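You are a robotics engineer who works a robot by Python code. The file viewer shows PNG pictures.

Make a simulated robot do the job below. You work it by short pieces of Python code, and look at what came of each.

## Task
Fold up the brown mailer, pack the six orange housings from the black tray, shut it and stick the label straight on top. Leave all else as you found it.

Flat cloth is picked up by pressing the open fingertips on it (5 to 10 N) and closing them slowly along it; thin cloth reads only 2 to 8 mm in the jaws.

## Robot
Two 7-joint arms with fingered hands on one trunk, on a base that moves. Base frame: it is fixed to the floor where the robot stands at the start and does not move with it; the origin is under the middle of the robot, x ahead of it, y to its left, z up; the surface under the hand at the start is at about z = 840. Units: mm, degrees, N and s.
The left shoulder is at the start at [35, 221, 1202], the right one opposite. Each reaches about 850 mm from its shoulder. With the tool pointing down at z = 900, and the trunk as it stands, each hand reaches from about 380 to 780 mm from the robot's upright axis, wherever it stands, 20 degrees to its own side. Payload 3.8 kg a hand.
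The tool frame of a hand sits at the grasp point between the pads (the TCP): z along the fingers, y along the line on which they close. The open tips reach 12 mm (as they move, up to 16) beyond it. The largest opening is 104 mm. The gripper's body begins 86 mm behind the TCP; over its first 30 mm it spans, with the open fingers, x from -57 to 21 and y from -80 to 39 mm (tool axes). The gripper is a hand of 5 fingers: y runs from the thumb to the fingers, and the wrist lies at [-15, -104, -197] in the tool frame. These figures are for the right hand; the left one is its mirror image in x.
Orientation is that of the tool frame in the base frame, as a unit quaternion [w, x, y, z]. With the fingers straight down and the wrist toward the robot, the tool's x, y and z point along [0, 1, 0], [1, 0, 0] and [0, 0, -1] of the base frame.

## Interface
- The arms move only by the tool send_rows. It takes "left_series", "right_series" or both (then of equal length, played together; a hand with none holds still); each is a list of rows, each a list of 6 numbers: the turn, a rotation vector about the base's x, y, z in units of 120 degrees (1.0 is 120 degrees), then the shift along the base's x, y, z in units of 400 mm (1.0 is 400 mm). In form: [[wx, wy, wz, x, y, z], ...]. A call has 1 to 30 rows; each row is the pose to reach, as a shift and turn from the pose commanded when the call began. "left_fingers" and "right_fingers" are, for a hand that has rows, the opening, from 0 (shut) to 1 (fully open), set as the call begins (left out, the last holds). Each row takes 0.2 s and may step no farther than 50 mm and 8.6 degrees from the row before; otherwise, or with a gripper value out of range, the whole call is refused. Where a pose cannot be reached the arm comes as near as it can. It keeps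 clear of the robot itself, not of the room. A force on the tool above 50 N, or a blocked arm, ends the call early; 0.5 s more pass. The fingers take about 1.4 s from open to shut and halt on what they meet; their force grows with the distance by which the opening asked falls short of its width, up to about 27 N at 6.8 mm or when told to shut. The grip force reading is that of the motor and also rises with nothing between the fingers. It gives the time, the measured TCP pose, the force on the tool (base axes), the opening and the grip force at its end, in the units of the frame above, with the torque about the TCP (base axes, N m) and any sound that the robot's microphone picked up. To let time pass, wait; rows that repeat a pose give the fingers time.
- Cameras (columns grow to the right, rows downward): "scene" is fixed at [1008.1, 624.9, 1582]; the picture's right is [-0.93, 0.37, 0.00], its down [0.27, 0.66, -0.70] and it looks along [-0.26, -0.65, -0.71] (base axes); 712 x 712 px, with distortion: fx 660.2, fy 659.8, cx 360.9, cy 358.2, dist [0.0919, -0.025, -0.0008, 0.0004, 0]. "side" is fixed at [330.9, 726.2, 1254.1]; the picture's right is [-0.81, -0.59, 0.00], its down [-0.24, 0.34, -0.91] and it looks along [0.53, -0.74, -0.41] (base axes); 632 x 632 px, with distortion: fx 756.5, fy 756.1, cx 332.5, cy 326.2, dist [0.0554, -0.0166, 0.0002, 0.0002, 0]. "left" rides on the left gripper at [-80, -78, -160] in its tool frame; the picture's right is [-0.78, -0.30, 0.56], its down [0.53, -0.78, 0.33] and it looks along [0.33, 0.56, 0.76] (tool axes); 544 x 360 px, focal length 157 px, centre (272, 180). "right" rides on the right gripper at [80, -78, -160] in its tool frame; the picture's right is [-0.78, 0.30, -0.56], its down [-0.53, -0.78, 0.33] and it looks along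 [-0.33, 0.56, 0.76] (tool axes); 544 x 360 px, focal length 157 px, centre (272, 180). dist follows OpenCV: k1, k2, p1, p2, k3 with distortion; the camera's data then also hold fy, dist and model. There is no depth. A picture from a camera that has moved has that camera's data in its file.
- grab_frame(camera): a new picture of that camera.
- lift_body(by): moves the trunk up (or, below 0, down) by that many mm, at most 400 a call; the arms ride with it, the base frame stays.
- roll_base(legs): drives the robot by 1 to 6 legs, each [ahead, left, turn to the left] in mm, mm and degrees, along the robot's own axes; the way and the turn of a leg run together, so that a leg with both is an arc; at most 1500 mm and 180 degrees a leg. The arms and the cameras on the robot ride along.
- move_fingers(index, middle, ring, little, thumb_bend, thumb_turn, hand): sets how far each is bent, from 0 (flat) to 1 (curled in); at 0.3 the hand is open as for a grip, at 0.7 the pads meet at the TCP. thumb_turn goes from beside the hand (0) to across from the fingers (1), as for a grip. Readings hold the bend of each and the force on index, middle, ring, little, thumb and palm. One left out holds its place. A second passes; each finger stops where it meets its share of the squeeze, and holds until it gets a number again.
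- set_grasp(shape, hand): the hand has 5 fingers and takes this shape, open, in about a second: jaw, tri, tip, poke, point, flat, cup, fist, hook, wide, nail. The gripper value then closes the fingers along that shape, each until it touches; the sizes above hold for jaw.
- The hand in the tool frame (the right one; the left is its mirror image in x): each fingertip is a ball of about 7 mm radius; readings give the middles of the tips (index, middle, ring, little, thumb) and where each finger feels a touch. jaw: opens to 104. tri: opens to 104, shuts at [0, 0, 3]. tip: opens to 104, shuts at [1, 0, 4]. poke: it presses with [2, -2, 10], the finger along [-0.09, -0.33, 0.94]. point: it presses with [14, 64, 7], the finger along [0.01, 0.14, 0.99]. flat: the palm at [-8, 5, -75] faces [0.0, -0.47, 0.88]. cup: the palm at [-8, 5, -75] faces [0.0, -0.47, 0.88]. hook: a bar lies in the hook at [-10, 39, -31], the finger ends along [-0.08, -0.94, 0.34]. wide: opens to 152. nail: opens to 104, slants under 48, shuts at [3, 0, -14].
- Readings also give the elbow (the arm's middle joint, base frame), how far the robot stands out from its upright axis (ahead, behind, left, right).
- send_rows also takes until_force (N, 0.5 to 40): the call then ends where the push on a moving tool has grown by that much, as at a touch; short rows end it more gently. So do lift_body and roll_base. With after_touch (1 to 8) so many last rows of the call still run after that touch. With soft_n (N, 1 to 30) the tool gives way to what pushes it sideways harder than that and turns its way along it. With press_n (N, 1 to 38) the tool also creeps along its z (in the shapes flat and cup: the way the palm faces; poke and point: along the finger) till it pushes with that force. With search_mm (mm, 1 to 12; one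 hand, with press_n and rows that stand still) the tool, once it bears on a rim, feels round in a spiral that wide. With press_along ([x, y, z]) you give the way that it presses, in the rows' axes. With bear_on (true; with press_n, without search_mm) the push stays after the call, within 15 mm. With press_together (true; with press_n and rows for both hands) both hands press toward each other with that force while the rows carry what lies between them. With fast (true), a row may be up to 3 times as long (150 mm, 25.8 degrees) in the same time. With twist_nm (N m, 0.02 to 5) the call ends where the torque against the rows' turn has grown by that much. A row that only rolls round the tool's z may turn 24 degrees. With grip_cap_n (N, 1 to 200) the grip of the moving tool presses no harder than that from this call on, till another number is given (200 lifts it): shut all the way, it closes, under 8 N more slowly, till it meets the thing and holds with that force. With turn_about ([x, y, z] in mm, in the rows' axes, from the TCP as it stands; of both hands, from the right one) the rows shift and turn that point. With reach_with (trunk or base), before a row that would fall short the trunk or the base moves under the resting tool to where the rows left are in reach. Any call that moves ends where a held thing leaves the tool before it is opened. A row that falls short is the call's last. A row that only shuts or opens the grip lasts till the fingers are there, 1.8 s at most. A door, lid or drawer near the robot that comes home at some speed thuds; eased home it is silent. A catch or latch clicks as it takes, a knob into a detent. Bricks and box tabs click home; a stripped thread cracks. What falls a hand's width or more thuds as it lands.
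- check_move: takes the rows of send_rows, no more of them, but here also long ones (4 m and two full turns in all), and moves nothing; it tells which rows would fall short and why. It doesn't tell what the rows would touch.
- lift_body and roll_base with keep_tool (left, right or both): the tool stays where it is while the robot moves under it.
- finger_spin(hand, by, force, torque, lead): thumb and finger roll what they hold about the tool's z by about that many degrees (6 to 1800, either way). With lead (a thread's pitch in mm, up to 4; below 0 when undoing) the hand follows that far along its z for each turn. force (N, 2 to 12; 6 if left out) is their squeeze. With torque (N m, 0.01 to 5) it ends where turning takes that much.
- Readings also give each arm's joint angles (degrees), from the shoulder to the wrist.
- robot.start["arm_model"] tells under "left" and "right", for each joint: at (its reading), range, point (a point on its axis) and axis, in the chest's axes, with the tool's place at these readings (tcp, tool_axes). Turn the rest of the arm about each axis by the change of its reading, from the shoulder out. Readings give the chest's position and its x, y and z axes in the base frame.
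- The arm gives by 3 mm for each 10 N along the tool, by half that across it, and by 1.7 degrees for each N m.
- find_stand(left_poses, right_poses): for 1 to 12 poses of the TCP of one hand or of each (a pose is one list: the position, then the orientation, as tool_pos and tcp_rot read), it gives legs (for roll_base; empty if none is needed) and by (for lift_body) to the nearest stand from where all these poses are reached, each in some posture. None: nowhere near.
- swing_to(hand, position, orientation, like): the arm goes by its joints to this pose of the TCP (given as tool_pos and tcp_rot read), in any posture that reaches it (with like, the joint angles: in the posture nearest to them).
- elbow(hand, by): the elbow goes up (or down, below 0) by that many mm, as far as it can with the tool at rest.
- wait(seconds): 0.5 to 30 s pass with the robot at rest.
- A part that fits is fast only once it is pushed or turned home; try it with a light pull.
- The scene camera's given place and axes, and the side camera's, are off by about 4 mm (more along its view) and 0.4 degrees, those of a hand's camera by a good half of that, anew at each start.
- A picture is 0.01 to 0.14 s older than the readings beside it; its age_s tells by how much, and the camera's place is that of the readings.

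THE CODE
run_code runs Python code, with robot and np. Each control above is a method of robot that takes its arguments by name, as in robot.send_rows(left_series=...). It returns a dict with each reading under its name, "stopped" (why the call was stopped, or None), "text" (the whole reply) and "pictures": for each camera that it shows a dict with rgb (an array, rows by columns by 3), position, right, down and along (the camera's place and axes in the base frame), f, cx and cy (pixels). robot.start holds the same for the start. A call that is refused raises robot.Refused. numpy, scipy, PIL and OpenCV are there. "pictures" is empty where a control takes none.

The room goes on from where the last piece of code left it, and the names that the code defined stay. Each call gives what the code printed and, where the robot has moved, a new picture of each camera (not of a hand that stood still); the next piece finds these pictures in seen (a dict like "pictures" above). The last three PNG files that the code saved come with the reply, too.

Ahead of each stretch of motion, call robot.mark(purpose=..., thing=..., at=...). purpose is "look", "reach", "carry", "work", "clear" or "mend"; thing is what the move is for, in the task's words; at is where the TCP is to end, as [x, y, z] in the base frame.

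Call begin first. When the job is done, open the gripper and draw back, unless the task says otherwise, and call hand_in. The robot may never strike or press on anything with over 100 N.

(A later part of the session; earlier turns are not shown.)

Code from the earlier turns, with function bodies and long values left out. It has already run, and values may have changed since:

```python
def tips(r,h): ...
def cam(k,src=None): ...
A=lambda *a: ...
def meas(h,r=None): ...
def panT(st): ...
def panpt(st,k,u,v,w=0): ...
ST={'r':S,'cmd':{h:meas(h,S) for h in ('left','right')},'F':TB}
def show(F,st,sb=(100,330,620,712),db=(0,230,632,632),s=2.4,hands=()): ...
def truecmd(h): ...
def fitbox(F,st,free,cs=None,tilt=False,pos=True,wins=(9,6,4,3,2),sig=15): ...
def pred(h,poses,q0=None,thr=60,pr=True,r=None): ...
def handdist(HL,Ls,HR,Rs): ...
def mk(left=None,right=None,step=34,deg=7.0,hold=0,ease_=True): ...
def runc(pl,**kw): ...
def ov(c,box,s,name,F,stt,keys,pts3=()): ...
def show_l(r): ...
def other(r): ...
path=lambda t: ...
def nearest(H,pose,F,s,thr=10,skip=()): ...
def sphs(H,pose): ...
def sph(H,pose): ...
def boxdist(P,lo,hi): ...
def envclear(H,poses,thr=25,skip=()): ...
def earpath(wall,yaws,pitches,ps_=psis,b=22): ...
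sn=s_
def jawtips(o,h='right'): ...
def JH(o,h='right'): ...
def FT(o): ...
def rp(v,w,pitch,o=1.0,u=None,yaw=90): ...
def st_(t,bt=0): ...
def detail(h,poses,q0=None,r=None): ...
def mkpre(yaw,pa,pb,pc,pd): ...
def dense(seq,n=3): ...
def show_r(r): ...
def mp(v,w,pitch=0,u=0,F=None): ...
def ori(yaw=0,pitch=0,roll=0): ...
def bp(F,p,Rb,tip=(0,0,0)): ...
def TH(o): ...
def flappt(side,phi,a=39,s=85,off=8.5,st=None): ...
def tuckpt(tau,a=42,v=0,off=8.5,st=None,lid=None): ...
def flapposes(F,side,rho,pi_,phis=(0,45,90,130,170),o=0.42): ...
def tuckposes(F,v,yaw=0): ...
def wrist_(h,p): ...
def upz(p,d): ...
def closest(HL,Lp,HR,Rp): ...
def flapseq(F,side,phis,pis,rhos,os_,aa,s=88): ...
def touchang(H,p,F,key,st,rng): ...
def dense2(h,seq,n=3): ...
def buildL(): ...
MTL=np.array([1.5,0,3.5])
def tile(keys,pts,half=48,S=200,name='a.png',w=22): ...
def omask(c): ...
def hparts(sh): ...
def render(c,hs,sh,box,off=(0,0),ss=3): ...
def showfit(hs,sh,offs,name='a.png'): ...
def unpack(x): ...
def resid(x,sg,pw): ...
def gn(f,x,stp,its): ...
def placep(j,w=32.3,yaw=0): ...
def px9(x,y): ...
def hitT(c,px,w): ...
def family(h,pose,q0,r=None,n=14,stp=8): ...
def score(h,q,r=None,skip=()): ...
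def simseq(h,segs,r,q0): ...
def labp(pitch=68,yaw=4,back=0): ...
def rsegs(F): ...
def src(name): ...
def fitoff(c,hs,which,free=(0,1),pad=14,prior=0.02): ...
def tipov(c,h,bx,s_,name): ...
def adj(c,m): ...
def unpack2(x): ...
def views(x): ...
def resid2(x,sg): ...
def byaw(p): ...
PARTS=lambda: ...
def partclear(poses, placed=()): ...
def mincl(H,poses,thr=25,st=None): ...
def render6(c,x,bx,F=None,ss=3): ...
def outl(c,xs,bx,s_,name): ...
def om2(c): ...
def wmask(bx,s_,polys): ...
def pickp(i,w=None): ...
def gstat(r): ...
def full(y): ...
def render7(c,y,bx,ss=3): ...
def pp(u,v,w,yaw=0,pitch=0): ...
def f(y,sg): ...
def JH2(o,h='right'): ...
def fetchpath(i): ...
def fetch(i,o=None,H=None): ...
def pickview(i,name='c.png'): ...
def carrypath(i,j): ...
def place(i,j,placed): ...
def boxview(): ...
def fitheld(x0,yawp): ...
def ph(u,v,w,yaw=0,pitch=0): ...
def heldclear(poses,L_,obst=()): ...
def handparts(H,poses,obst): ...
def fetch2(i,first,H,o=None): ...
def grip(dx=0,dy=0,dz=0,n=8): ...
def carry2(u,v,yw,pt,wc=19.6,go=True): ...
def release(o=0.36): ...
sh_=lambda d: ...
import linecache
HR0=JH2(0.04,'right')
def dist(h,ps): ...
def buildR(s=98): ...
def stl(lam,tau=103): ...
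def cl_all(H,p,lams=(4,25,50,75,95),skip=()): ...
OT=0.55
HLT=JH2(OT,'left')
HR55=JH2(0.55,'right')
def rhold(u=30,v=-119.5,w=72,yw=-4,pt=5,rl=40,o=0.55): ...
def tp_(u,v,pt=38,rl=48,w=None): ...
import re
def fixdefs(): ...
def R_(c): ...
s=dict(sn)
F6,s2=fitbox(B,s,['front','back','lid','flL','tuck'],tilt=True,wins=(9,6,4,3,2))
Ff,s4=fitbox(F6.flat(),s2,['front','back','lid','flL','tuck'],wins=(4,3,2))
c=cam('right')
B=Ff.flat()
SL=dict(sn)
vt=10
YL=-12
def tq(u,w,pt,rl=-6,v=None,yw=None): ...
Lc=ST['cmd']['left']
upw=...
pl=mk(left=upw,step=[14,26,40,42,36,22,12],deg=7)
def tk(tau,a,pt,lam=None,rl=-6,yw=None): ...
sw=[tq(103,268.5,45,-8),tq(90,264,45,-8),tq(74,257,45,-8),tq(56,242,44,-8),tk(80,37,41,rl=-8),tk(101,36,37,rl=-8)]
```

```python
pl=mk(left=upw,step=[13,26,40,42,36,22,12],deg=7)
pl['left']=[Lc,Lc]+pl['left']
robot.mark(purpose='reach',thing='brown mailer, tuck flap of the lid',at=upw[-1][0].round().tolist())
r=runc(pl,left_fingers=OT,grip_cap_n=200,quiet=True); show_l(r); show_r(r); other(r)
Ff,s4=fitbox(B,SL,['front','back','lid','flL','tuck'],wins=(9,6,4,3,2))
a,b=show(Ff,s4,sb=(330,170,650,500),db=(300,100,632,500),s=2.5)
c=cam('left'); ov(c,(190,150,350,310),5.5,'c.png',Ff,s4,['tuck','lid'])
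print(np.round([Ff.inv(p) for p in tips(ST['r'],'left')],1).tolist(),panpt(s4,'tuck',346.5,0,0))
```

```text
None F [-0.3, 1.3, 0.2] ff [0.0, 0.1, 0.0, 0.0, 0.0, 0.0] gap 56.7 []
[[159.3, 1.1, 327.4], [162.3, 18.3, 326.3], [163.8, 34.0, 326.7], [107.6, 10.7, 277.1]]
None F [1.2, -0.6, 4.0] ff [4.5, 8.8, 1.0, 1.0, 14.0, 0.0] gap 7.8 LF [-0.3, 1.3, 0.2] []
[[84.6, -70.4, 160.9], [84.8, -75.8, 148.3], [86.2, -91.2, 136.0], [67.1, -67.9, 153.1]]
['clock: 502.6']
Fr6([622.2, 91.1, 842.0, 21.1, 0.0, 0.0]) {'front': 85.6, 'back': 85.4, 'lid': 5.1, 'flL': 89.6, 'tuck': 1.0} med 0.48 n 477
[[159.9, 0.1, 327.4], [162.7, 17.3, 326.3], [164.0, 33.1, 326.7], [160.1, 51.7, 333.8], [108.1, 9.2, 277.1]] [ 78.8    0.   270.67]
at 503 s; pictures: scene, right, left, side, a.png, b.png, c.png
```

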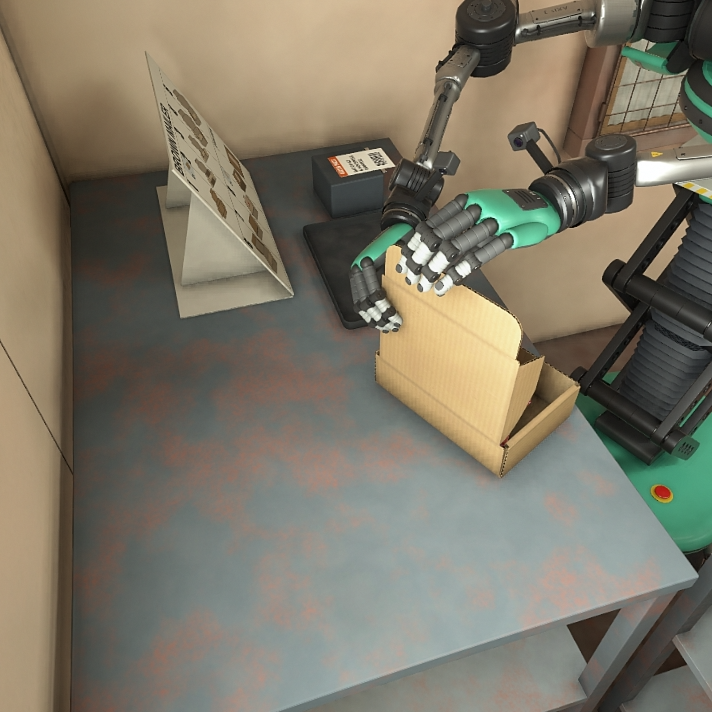

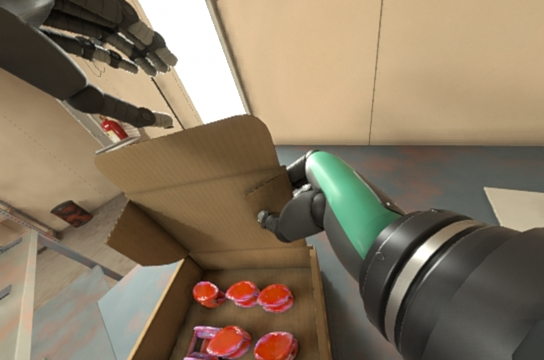

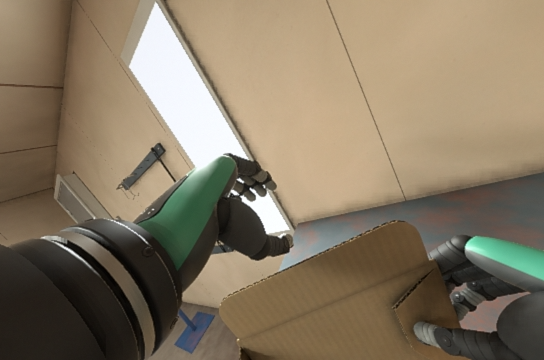

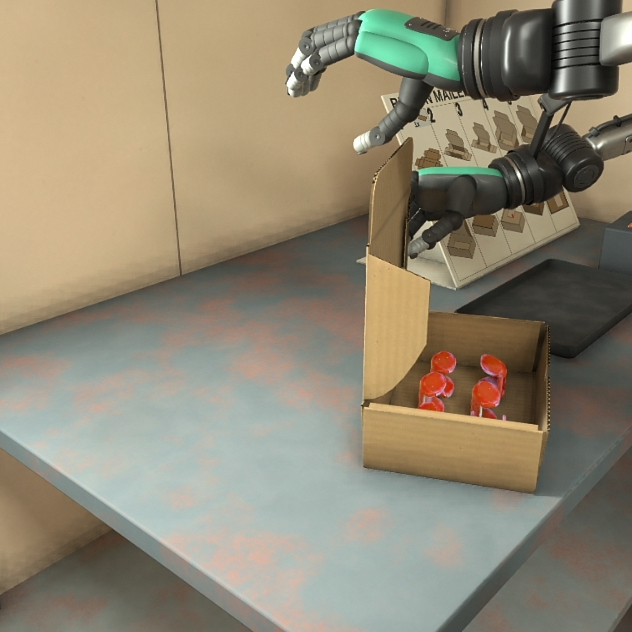

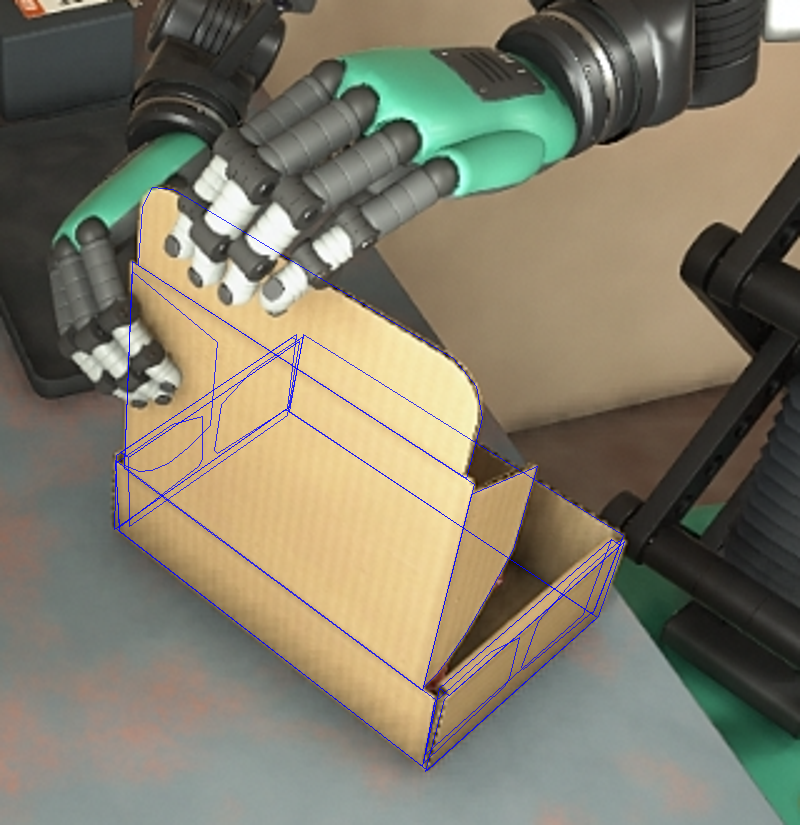

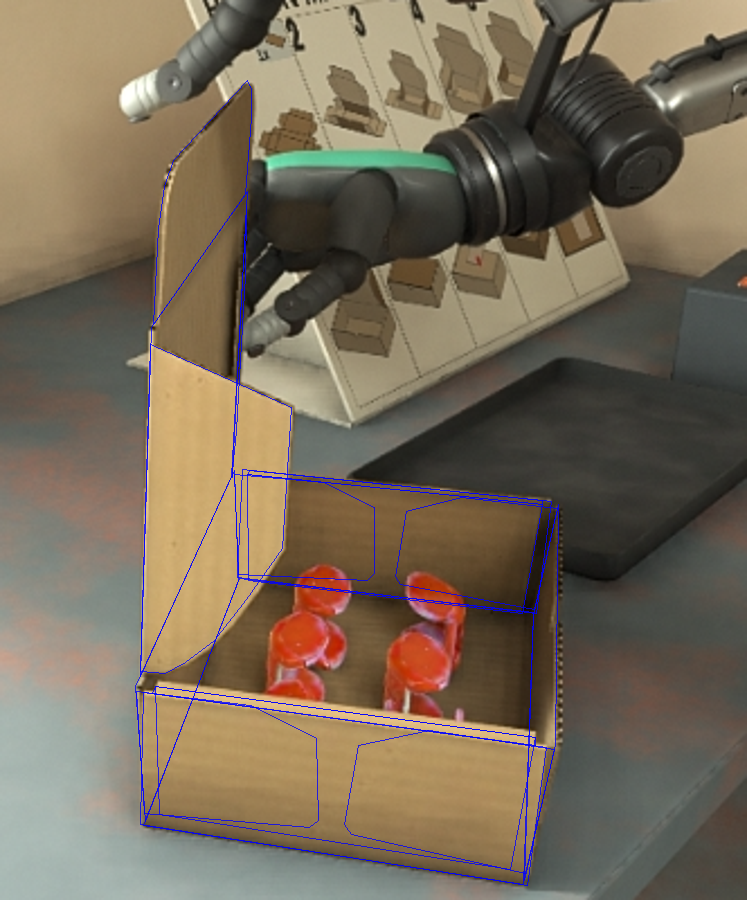

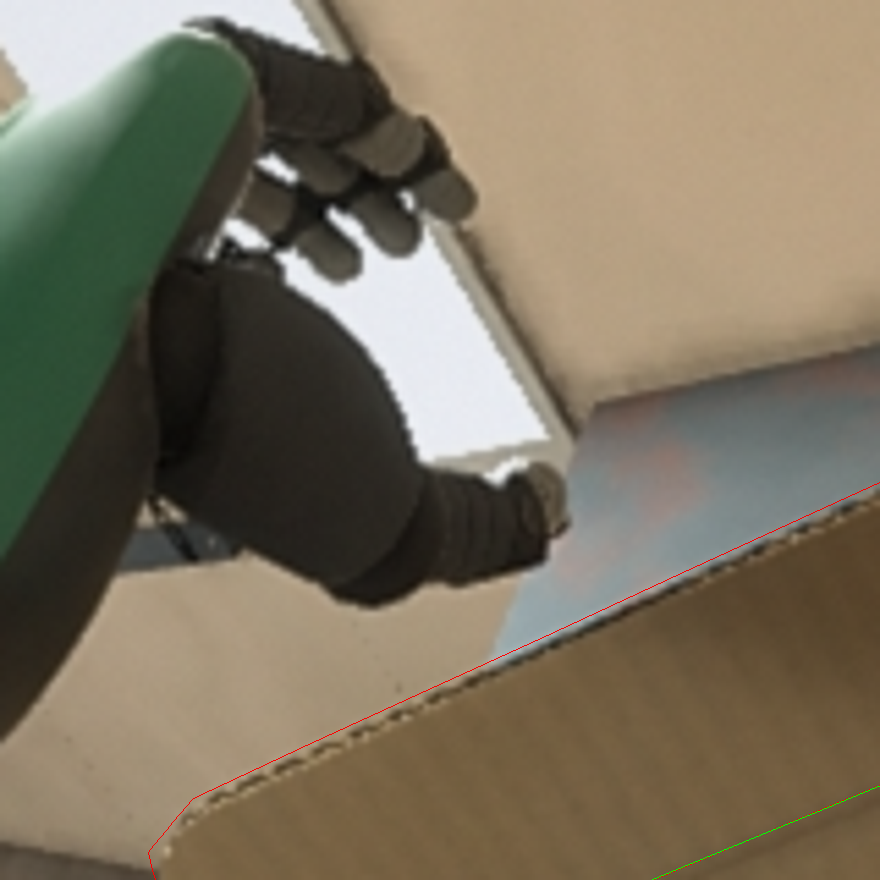

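```python
B=Ff.flat(); sn.update(s4); SL=dict(sn); SL['tuck']=0
c0=panpt(SL,'tuck',289.5,0,0); du=c0[0]-82.04; print(c0,du)
sw=[tq(103+du,268.5,45,-8),tq(90+du,263.5,45,-8),tq(74+du,256.5,45,-8),tq(56+du,242,44,-8),tk(80,37,41,rl=-8),tk(99,36,37,rl=-8)]
pl=mk(left=sw,step=[7,9,11,12,10,8],deg=5); print(len(pl['left']))
robot.mark(purpose='work',thing='brown mailer, tuck flap of the lid',at=sw[-1][0].round().tolist())
r=runc(pl,quiet=True); show_l(r); show_r(r); print(r.get('left_touch')); other(r)
F6,s2=fitbox(B,dict(sn,tuck=99),['lid','flL','tuck'],tilt=True,wins=(14,9,6,4,3,2))
a,b=show(F6,s2,sb=(330,170,650,500),db=(300,100,632,500),s=2.5)
c=cam('right'); ov(c,(70,80,370,310),3.5,'c.png',F6,s2,['tuck','lid'])
```

```text
[ 80.3    0.   213.69] -1.7388675119993735
12
None F [1.6, -0.6, 7.8] ff [0.0, 0.1, 0.0, 0.1, 7.5, 0.0] gap 58.7 []
[[98.6, -2.5, 264.1], [101.6, 14.7, 263.0], [103.4, 30.4, 263.6], [40.8, 9.1, 221.4]]
None F [-3.1, -1.8, 4.5] ff [2.5, 6.7, 0.9, 1.6, 14.7, 0.1] gap 7.2 LF [1.6, -0.6, 7.8] []
[[82.9, -72.5, 163.0], [84.3, -79.9, 147.1], [86.2, -93.6, 137.8], [65.4, -71.6, 152.3]]
[None, None, None, None, [5.5, -39.6, 10.8]]
['clock: 505.5']
Fr6([622.9, 91.9, 844.3, 21.7, 1.5, 0.2]) {'lid': 10.4, 'flL': 89.6, 'tuck': 84.6} med 0.4 n 495
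at 505 s; pictures: scene, left, side, a.png, b.png, c.png
```

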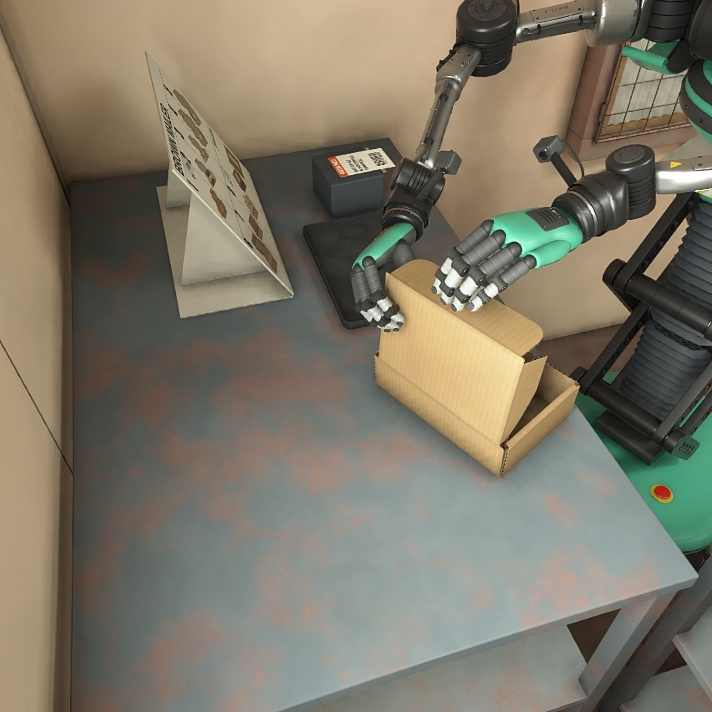

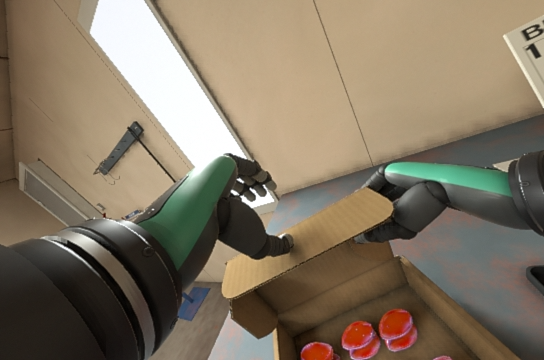

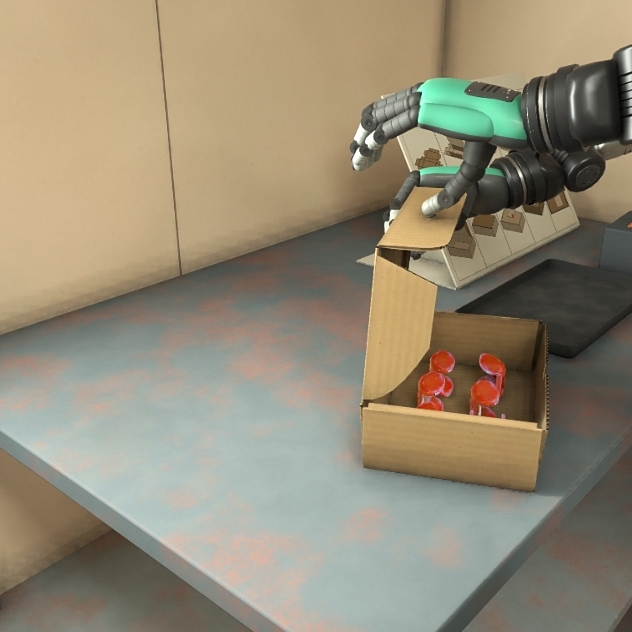

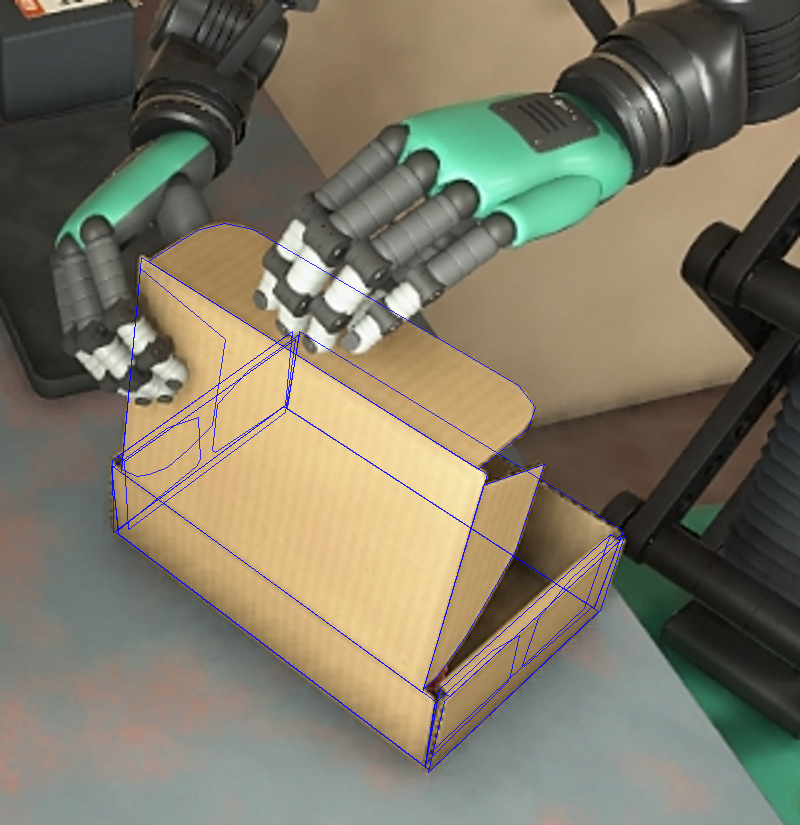

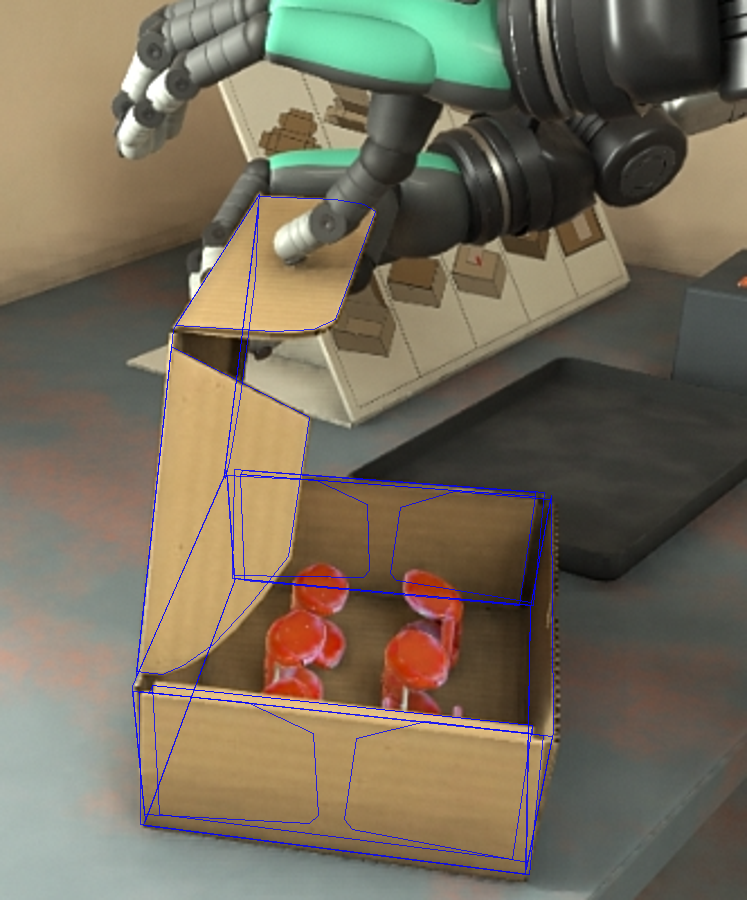

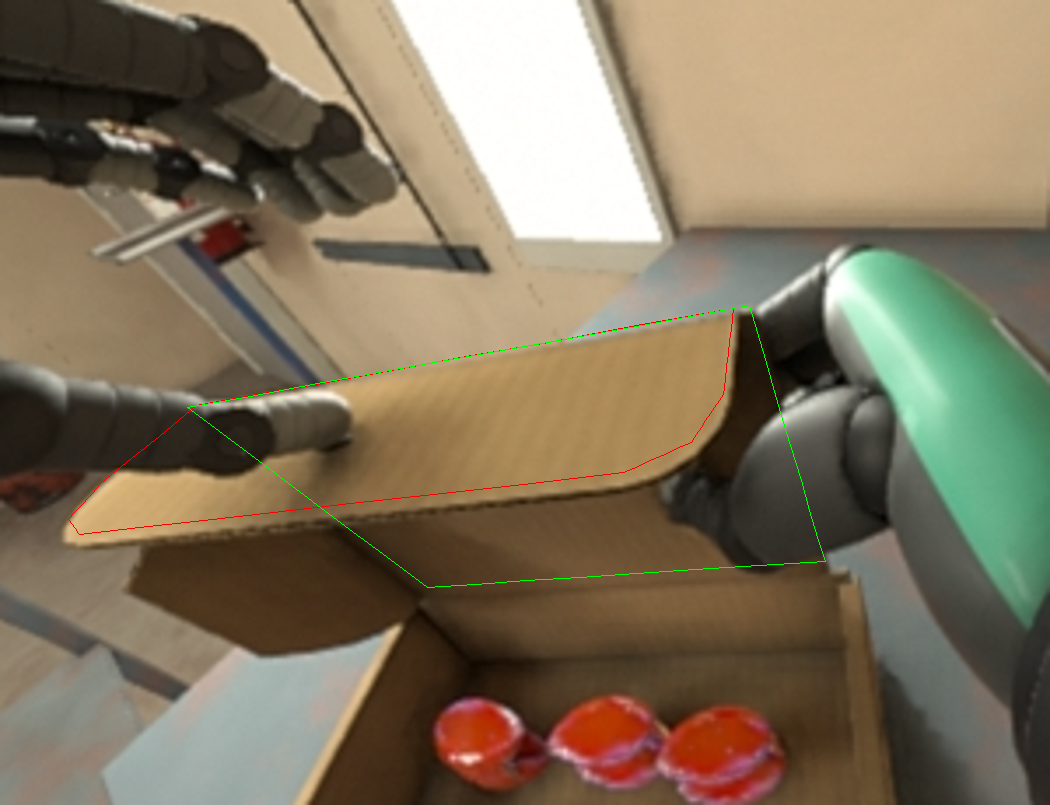

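```python
Ff,s4=fitbox(B,dict(s2),['front','back','lid','flL','tuck'],wins=(6,4,3,2))
def ontuck(F,s,P):
    Rm,tm=panT(s)['tuck']; q=Rm.T@(F.inv(P)-tm); return np.round([q[0]-289.5,q[1],-q[2]],1)
r=ST['r']; p,R=meas('left'); T=tips(r,'left')[4]; C=p+R@A(r['left_touch'][4])
print('centre',ontuck(Ff,s4,T),'touch',ontuck(Ff,s4,C),r['left_fingertips'],r['left_wrist_torque'],r['left_bend'])
Fb=Ff.R.T@A(r['left_force']); print('force box',Fb.round(1),'right',(Ff.R.T@A(r['right_force'])).round(1),r['right_wrist_torque'])
print('hinge',panpt(s4,'lid',140.5,0,0),'crease',panpt(s4,'tuck',289.5,0,0),'thumb',Ff.inv(T).round(1),'cmd',Ff.inv(ST['cmd']['left'][0]+ST['cmd']['left'][1]@TH(OT)).round(1))
c=cam('side'); ov(c,(360,160,500,290),7,'b.png',Ff,s4,['tuck'])
c=cam('left'); ov(c,(210,170,400,330),5,'c.png',Ff,s4,['tuck','lid'])
```

```text
Fr6([623.6, 91.4, 842.0, 21.6, 0.0, 0.0]) {'front': 86.4, 'back': 85.1, 'lid': 8.9, 'flL': 89.3, 'tuck': 84.7} med 0.44 n 497
centre [32.3  9.   7.4] touch [28.3 12.7 -1.3] [[-6.0, 35.4, 4.7], [11.4, 35.9, 3.3], [26.9, 36.5, 0.3], [43.2, 38.0, -11.7], [-0.1, -37.1, 2.6]] [-0.04, 0.13, 0.01] [0.48, 0.48, 0.48, 0.48, 0.47, 1.0]
force box [ 1.3 -1.1  7.8] right [-3.5 -0.5  4.5] [-0.02, -0.04, 0.16]
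hinge [82.01  0.   64.66] crease [ 71.71   0.   213.31] thumb [ 39.5   9.  221.4] cmd [ 42.1   9.8 216.1]
at 505 s; pictures: b.png, c.png
```

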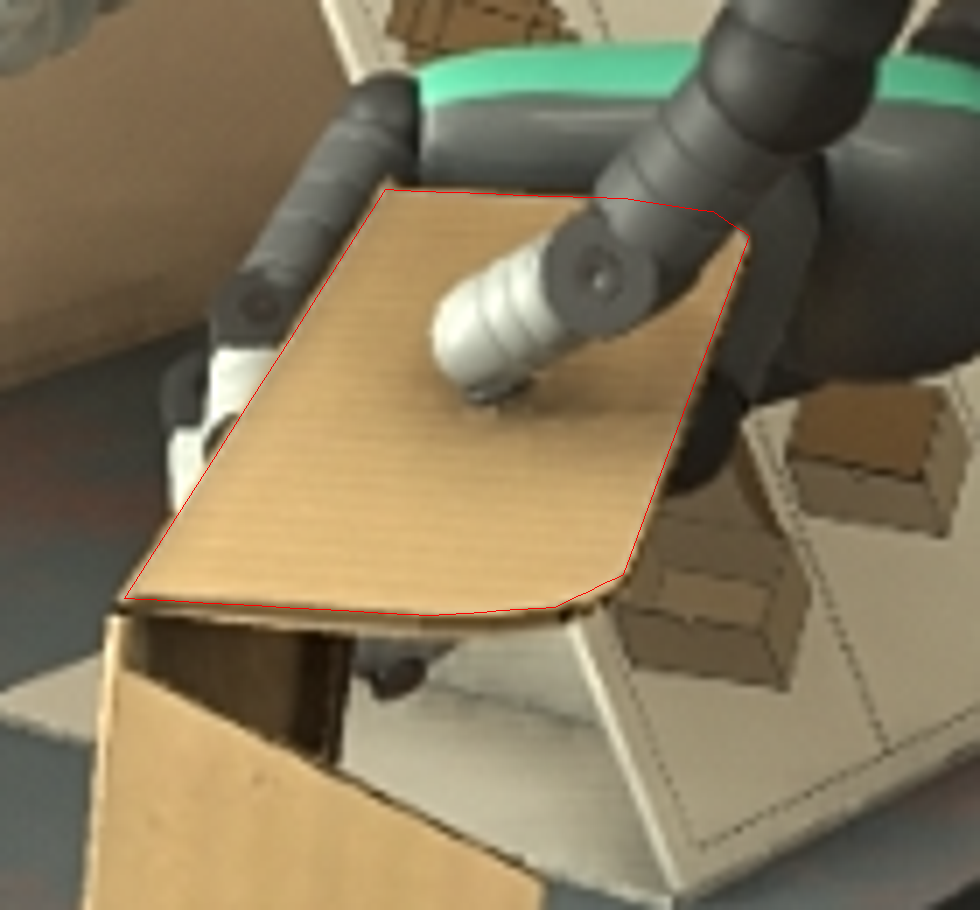

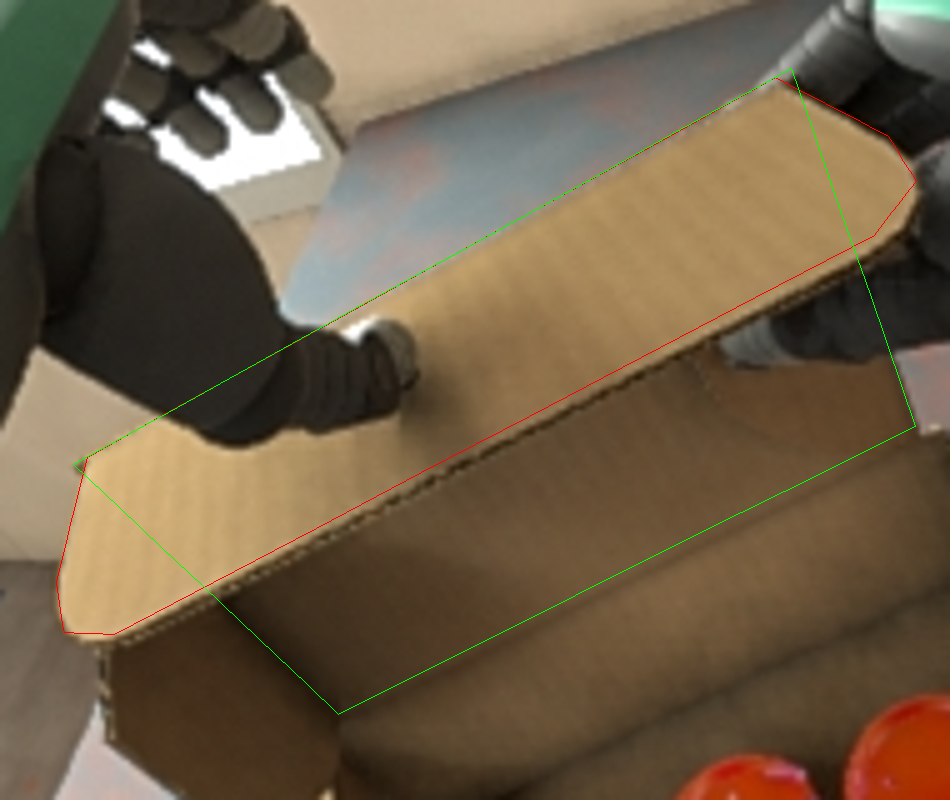

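```python
B=Ff.flat(); sn.update(s4)
offL=B.inv(ST['cmd']['left'][0]+ST['cmd']['left'][1]@TH(OT))-B.inv(tips(ST['r'],'left')[4])
Rl=ST['cmd']['left'][1]
def thp(P,Rm): return (B.p(P)-Rm@TH(OT),Rm)
tg=[thp(tuckpt(t,a=a_,v=9,off=7.4,st=sn)+offL,Rl) for t,a_ in ((95,31.8),(105,31.2))]
print([B.inv(p[0]+p[1]@TH(OT)).round(1) for p in tg],nearest(HR0,meas('right'),B,dict(sn,tuck=107),thr=9))
robot.mark(purpose='work',thing='brown mailer, tuck flap of the lid',at=tg[-1][0].round().tolist())
r=runc(mk(left=tg,step=5,deg=5),quiet=True); show_l(r); show_r(r); print(r.get('left_touch'),r.get('right_touch')); other(r)
Ff,s4=fitbox(B,dict(sn,tuck=104),['back','lid','flL','tuck'],wins=(9,6,4,3,2))
p,R=meas('left'); print('centre',ontuck(Ff,s4,tips(r,'left')[4]),(Ff.R.T@A(r['left_force'])).round(1),(Ff.R.T@A(r['right_force'])).round(1))
c=cam('side'); ov(c,(350,160,570,500),3,'b.png',Ff,s4,['tuck','lid','back','outL'])
```

```text
[array([ 41.7,   9.9, 210.4]), array([ 42.4,   9.9, 204.9])] {'indexD-lid': 2.7, 'middleD-lid': 1.9, 'ringD-lid': 0.8, 'littleD-lid': 0.1, 'thumbD-lid': -0.7, 'thumbP-tuck': 1.8, 'indexD-flR': 8.7, 'middleD-flR': 6.2, 'ringD-flR': 2.9, 'littleD-flR': 0.1, 'thumbD-flR': -7.1}
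None F [-0.3, -0.8, 6.4] ff [0.0, 0.0, 0.0, 0.0, 6.3, 0.0] gap 58.8 []
[[99.0, -1.7, 252.7], [102.2, 15.4, 251.7], [104.2, 31.1, 252.2], [41.3, 10.5, 210.2]]
None F [-0.7, -1.3, 3.5] ff [2.9, 7.2, 0.9, 1.2, 13.3, 0.0] gap 7.4 LF [-0.3, -0.8, 6.4] []
[[82.1, -73.1, 161.8], [82.8, -80.5, 147.0], [84.5, -94.2, 137.7], [64.6, -70.8, 153.1]]
[None, None, None, None, [6.0, -40.0, 10.6]] [[5.2, -0.1, -0.4], [-11.0, 0.0, 3.9], [-27.3, 2.2, -1.7], [-41.7, 6.2, -11.1], [-0.8, -9.5, 3.8]]
['clock: 506.8']
Fr6([623.4, 91.5, 842.0, 21.6, 0.0, 0.0]) {'back': 85.2, 'lid': 8.3, 'flL': 89.5, 'tuck': 109.2} med 0.47 n 491
centre [30.2 10.3  9.1] [-0.6 -0.6  6.4] [-1.1 -1.   3.5]
at 507 s; pictures: scene, left, side, b.png
```

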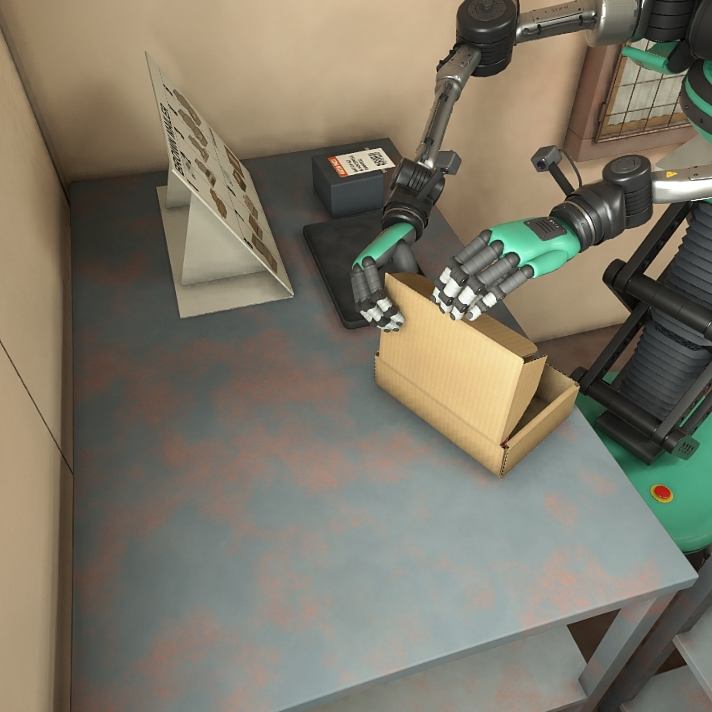

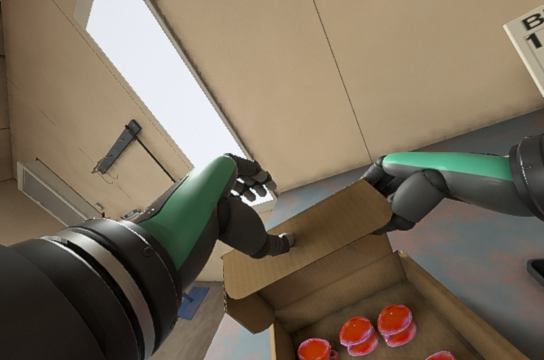

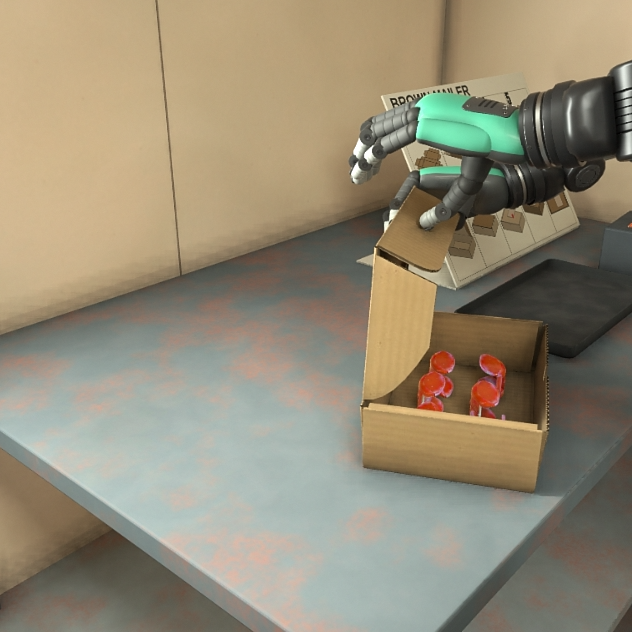

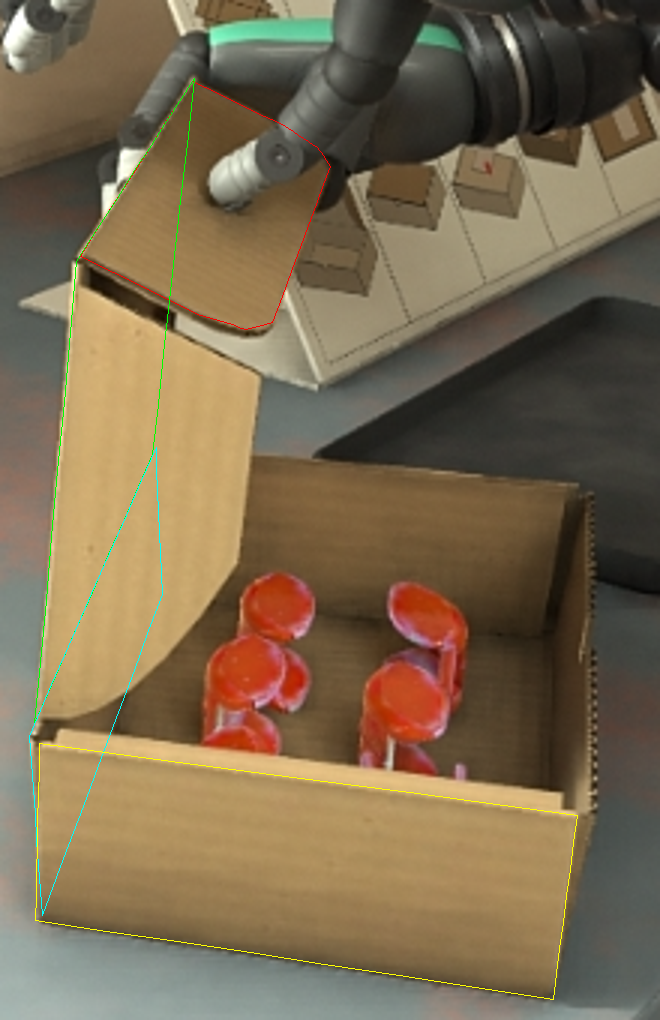

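```python
B=Ff.flat(); sn.update(s4)
un=[]
for t,a_,of,f_,lam,pt in ((90,31.5,8.7,.75,8,36),(66,34,9,.45,7,34),(44,40,10,.2,6,31),(20,46,12,0,5.2,28)):
    un.append(thp(tuckpt(t,a=a_,v=9.5,off=of,st=sn,lid=lam)+f_*offL,B.R@ori(YL,pt,-6)))
print([B.inv(p[0]+p[1]@TH(OT)).round(1) for p in un],dist('left',un),handdist(HLT,un,HR0,[ST['cmd']['right']]*4))
robot.mark(purpose='work',thing='brown mailer, tuck flap of the lid',at=un[-1][0].round().tolist())
r=runc(mk(left=un,step=[10,13,14,12],deg=5),quiet=True); show_l(r); show_r(r); print(r.get('left_touch')); other(r)
Ff,s4=fitbox(B,dict(sn,tuck=32,lid=5.5),['back','lid','flL','tuck'],wins=(20,14,9,6,4,3,2))
print('centre',ontuck(Ff,s4,tips(r,'left')[4]),(Ff.R.T@A(r['left_force'])).round(1),(Ff.R.T@A(r['right_force'])).round(1))
c=cam('side'); ov(c,(350,100,570,500),2.8,'b.png',Ff,s4,['tuck','lid','back','outL'])
```

```text
[array([ 43.4,  10.2, 216.4]), array([ 49. ,   9.9, 232.2]), array([ 57.8,   9.7, 247.9]), array([ 75.9,   9.5, 261. ])] [504, 513, 528, 553] [65, 68, 76, 86]
None F [-0.3, 0.5, -0.1] ff [0.1, 0.0, 0.1, 0.1, 0.0, 0.0] gap 56.8 []
[[138.6, -5.3, 293.3], [141.9, 11.9, 292.9], [144.2, 27.4, 294.2], [75.4, 10.3, 260.6]]
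None F [-0.1, 0.3, 2.7] ff [4.1, 7.4, 0.3, 0.6, 12.2, 0.0] gap 6.9 LF [-0.3, 0.5, -0.1] []
[[85.1, -71.6, 162.4], [82.6, -81.0, 145.4], [84.2, -93.0, 136.6], [66.4, -70.0, 153.0]]
None
['clock: 508.9']
Fr6([621.1, 97.4, 842.0, 17.8, 0.0, 0.0]) {'back': 85.6, 'lid': 3.0, 'flL': 90.0, 'tuck': 44.3} med 0.47 n 531
centre [41.2  9.1 24.6] [-0.1  0.6 -0.1] [-0.   0.3  2.7]
at 509 s; pictures: scene, left, side, b.png
```

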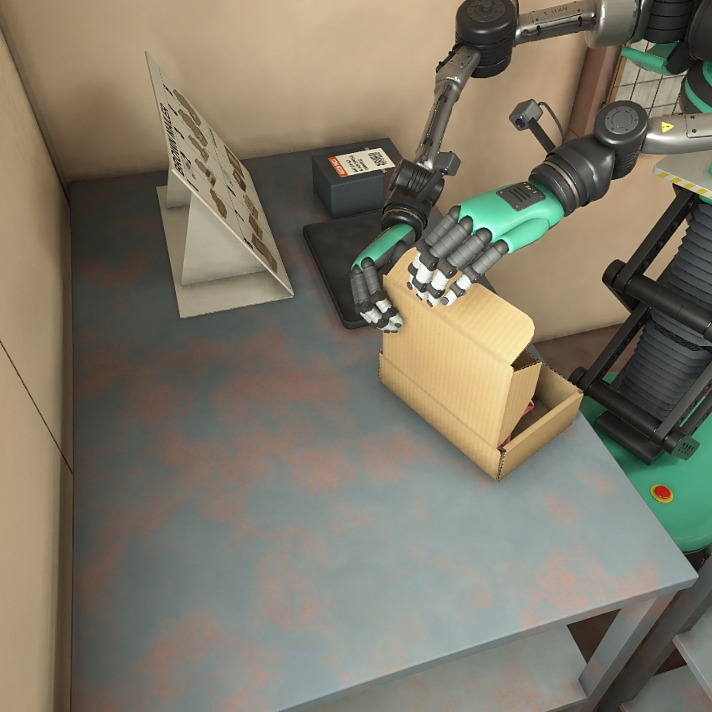

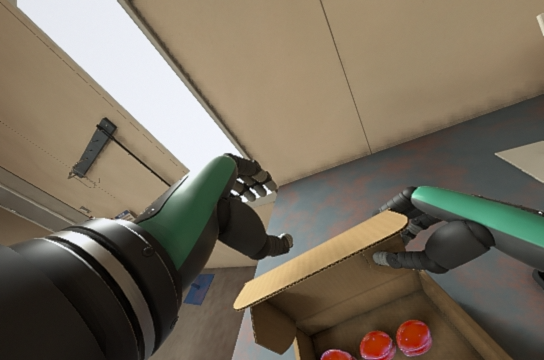

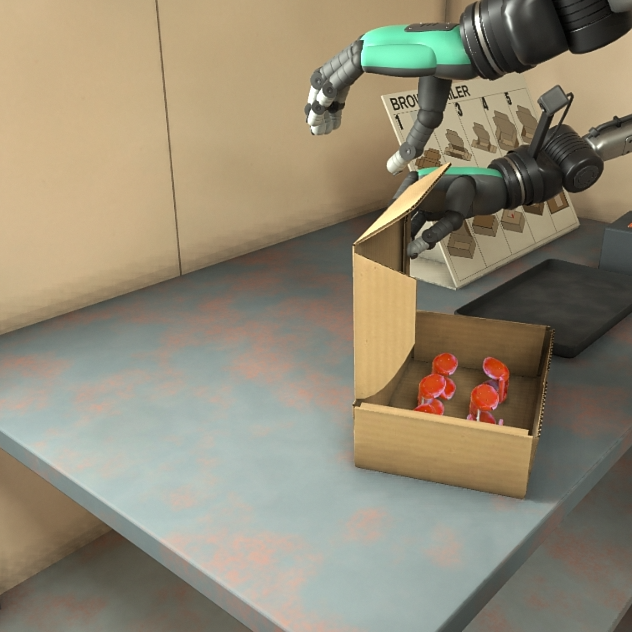

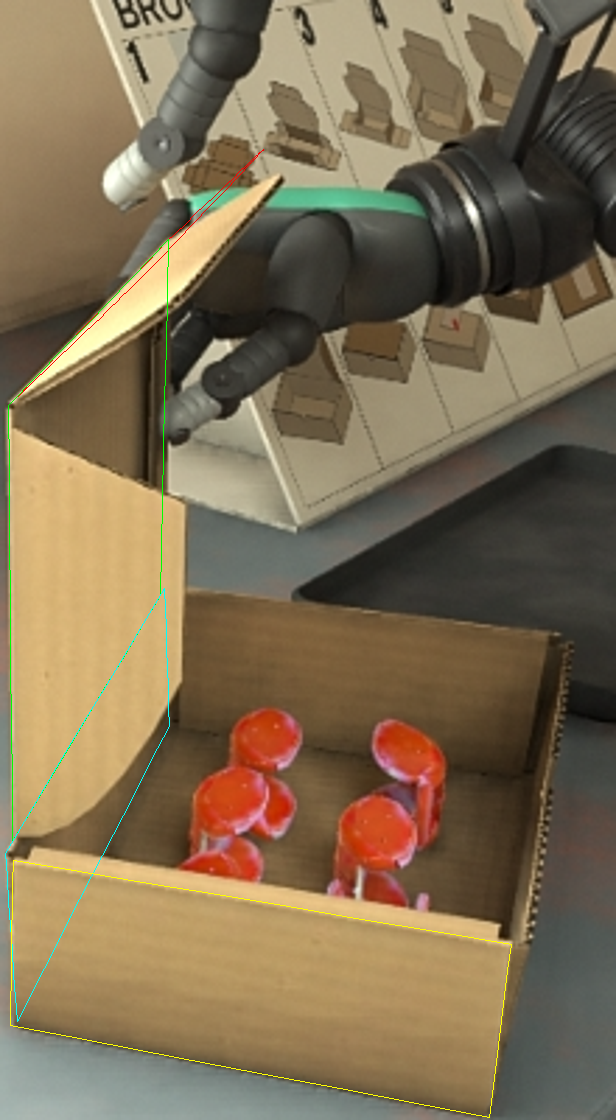

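```python
Ff,s4=fitbox(Ff,dict(s4,tuck=58),['front','back','lid','flL','tuck'],wins=(9,6,4,3,2))
B=Ff.flat(); sn.update(s4)
truecmd('right')
Rc=ST['cmd']['right']; print(B.inv(Rc[0]),byaw(Rc),np.round([B.inv(p) for p in tips(ST['r'],'right')],1).tolist(),panpt(sn,'lid',140.5+88,-70,0))
T55=jawtips(0.55,'right'); print(np.round(T55,1).tolist(), ST['r']['left_fingertips'])
from scipy.optimize import fsolve
def rhold(u=55,v=-119.0,w=72.5,rl=38):
    f=lambda x:(ori(x[0],x[1],rl)@(T55[0]-T55[4]))[1:]-A([0.5,0])
    yw,pt=fsolve(f,[0,0]); return bp(B,[u,v,w],ori(yw,pt,rl),T55[0]),yw,pt
RHp,yw,pt=rhold(); print(yw,pt,np.round([B.inv(RHp[0]+RHp[1]@t) for t in T55],1).tolist(),dist('right',[RHp]))
for l in (4,30,60,75,95): print(l,{k:v for k,v in nearest(HR55,RHp,B,stl(l),thr=9).items() if k[-3:] in('flR','lid','uck') or k.startswith(('middle','ring'))})
print(panpt(sn,'brR',0,-182,0),panpt(sn,'brR',0,-188,0))
c=cam('side'); ov(c,(330,100,570,500),2.6,'b.png',B,sn,['tuck','lid','brR','outL'])
c=cam('right'); ov(c,(200,200,400,360),5,'c.png',B,sn,['brR','outR','back'])
```

```text
Fr6([621.2, 97.2, 842.0, 17.8, 0.0, 0.0]) {'front': 86.4, 'back': 85.7, 'lid': 2.9, 'flL': 89.7, 'tuck': 55.8} med 0.43 n 531
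[ 82.53 -76.89 156.1 ] -12.613007405804403 [[90.1, -71.8, 162.4], [88.2, -81.4, 145.4], [90.6, -93.3, 136.6], [88.5, -111.2, 129.5], [71.3, -71.5, 153.0]] [ 83.51 -70.   152.69]
[[6.0, 35.6, 3.4], [-11.0, 35.6, 4.0], [-27.6, 36.6, 0.0], [-42.6, 35.8, -15.8], [0.0, -36.6, 2.4]] [[-6.0, 35.4, 4.7], [11.4, 35.9, 3.3], [26.9, 36.5, 0.3], [43.2, 38.0, -11.7], [-0.1, -37.1, 2.6]]
-5.6367506888198875 -2.9287721265298106 [[55.0, -119.0, 72.5], [53.7, -132.0, 61.6], [53.4, -147.5, 54.5], [51.3, -169.0, 57.8], [-17.5, -119.5, 72.5]] [522]
4 {'middleD-beR': 8.6, 'indexD-flR': 5.9, 'middleD-outR': 5.6, 'middleD-brR': 5.9}
30 {'middleD-beR': 8.6, 'indexD-flR': 4.0, 'middleD-outR': 5.6, 'middleD-brR': 5.9}
60 {'indexD-lid': 6.4, 'middleD-beR': 8.6, 'indexD-flR': 3.7, 'thumbD-flR': 4.0, 'middleD-outR': 5.6, 'middleD-brR': 5.9}
75 {'indexD-lid': 3.7, 'middleD-beR': 8.6, 'indexD-flR': 3.6, 'thumbD-flR': 3.5, 'middleD-outR': 5.6, 'middleD-brR': 5.9}
95 {'indexD-lid': 6.2, 'thumbD-lid': 6.1, 'middleD-beR': 8.6, 'indexD-flR': 6.2, 'thumbD-flR': 6.1, 'middleD-outR': 5.6, 'middleD-brR': 5.9}
[   0.  -118.5   64.4] [   0.  -112.5   64.4]
at 509 s; pictures: scene, side, b.png, c.png
```

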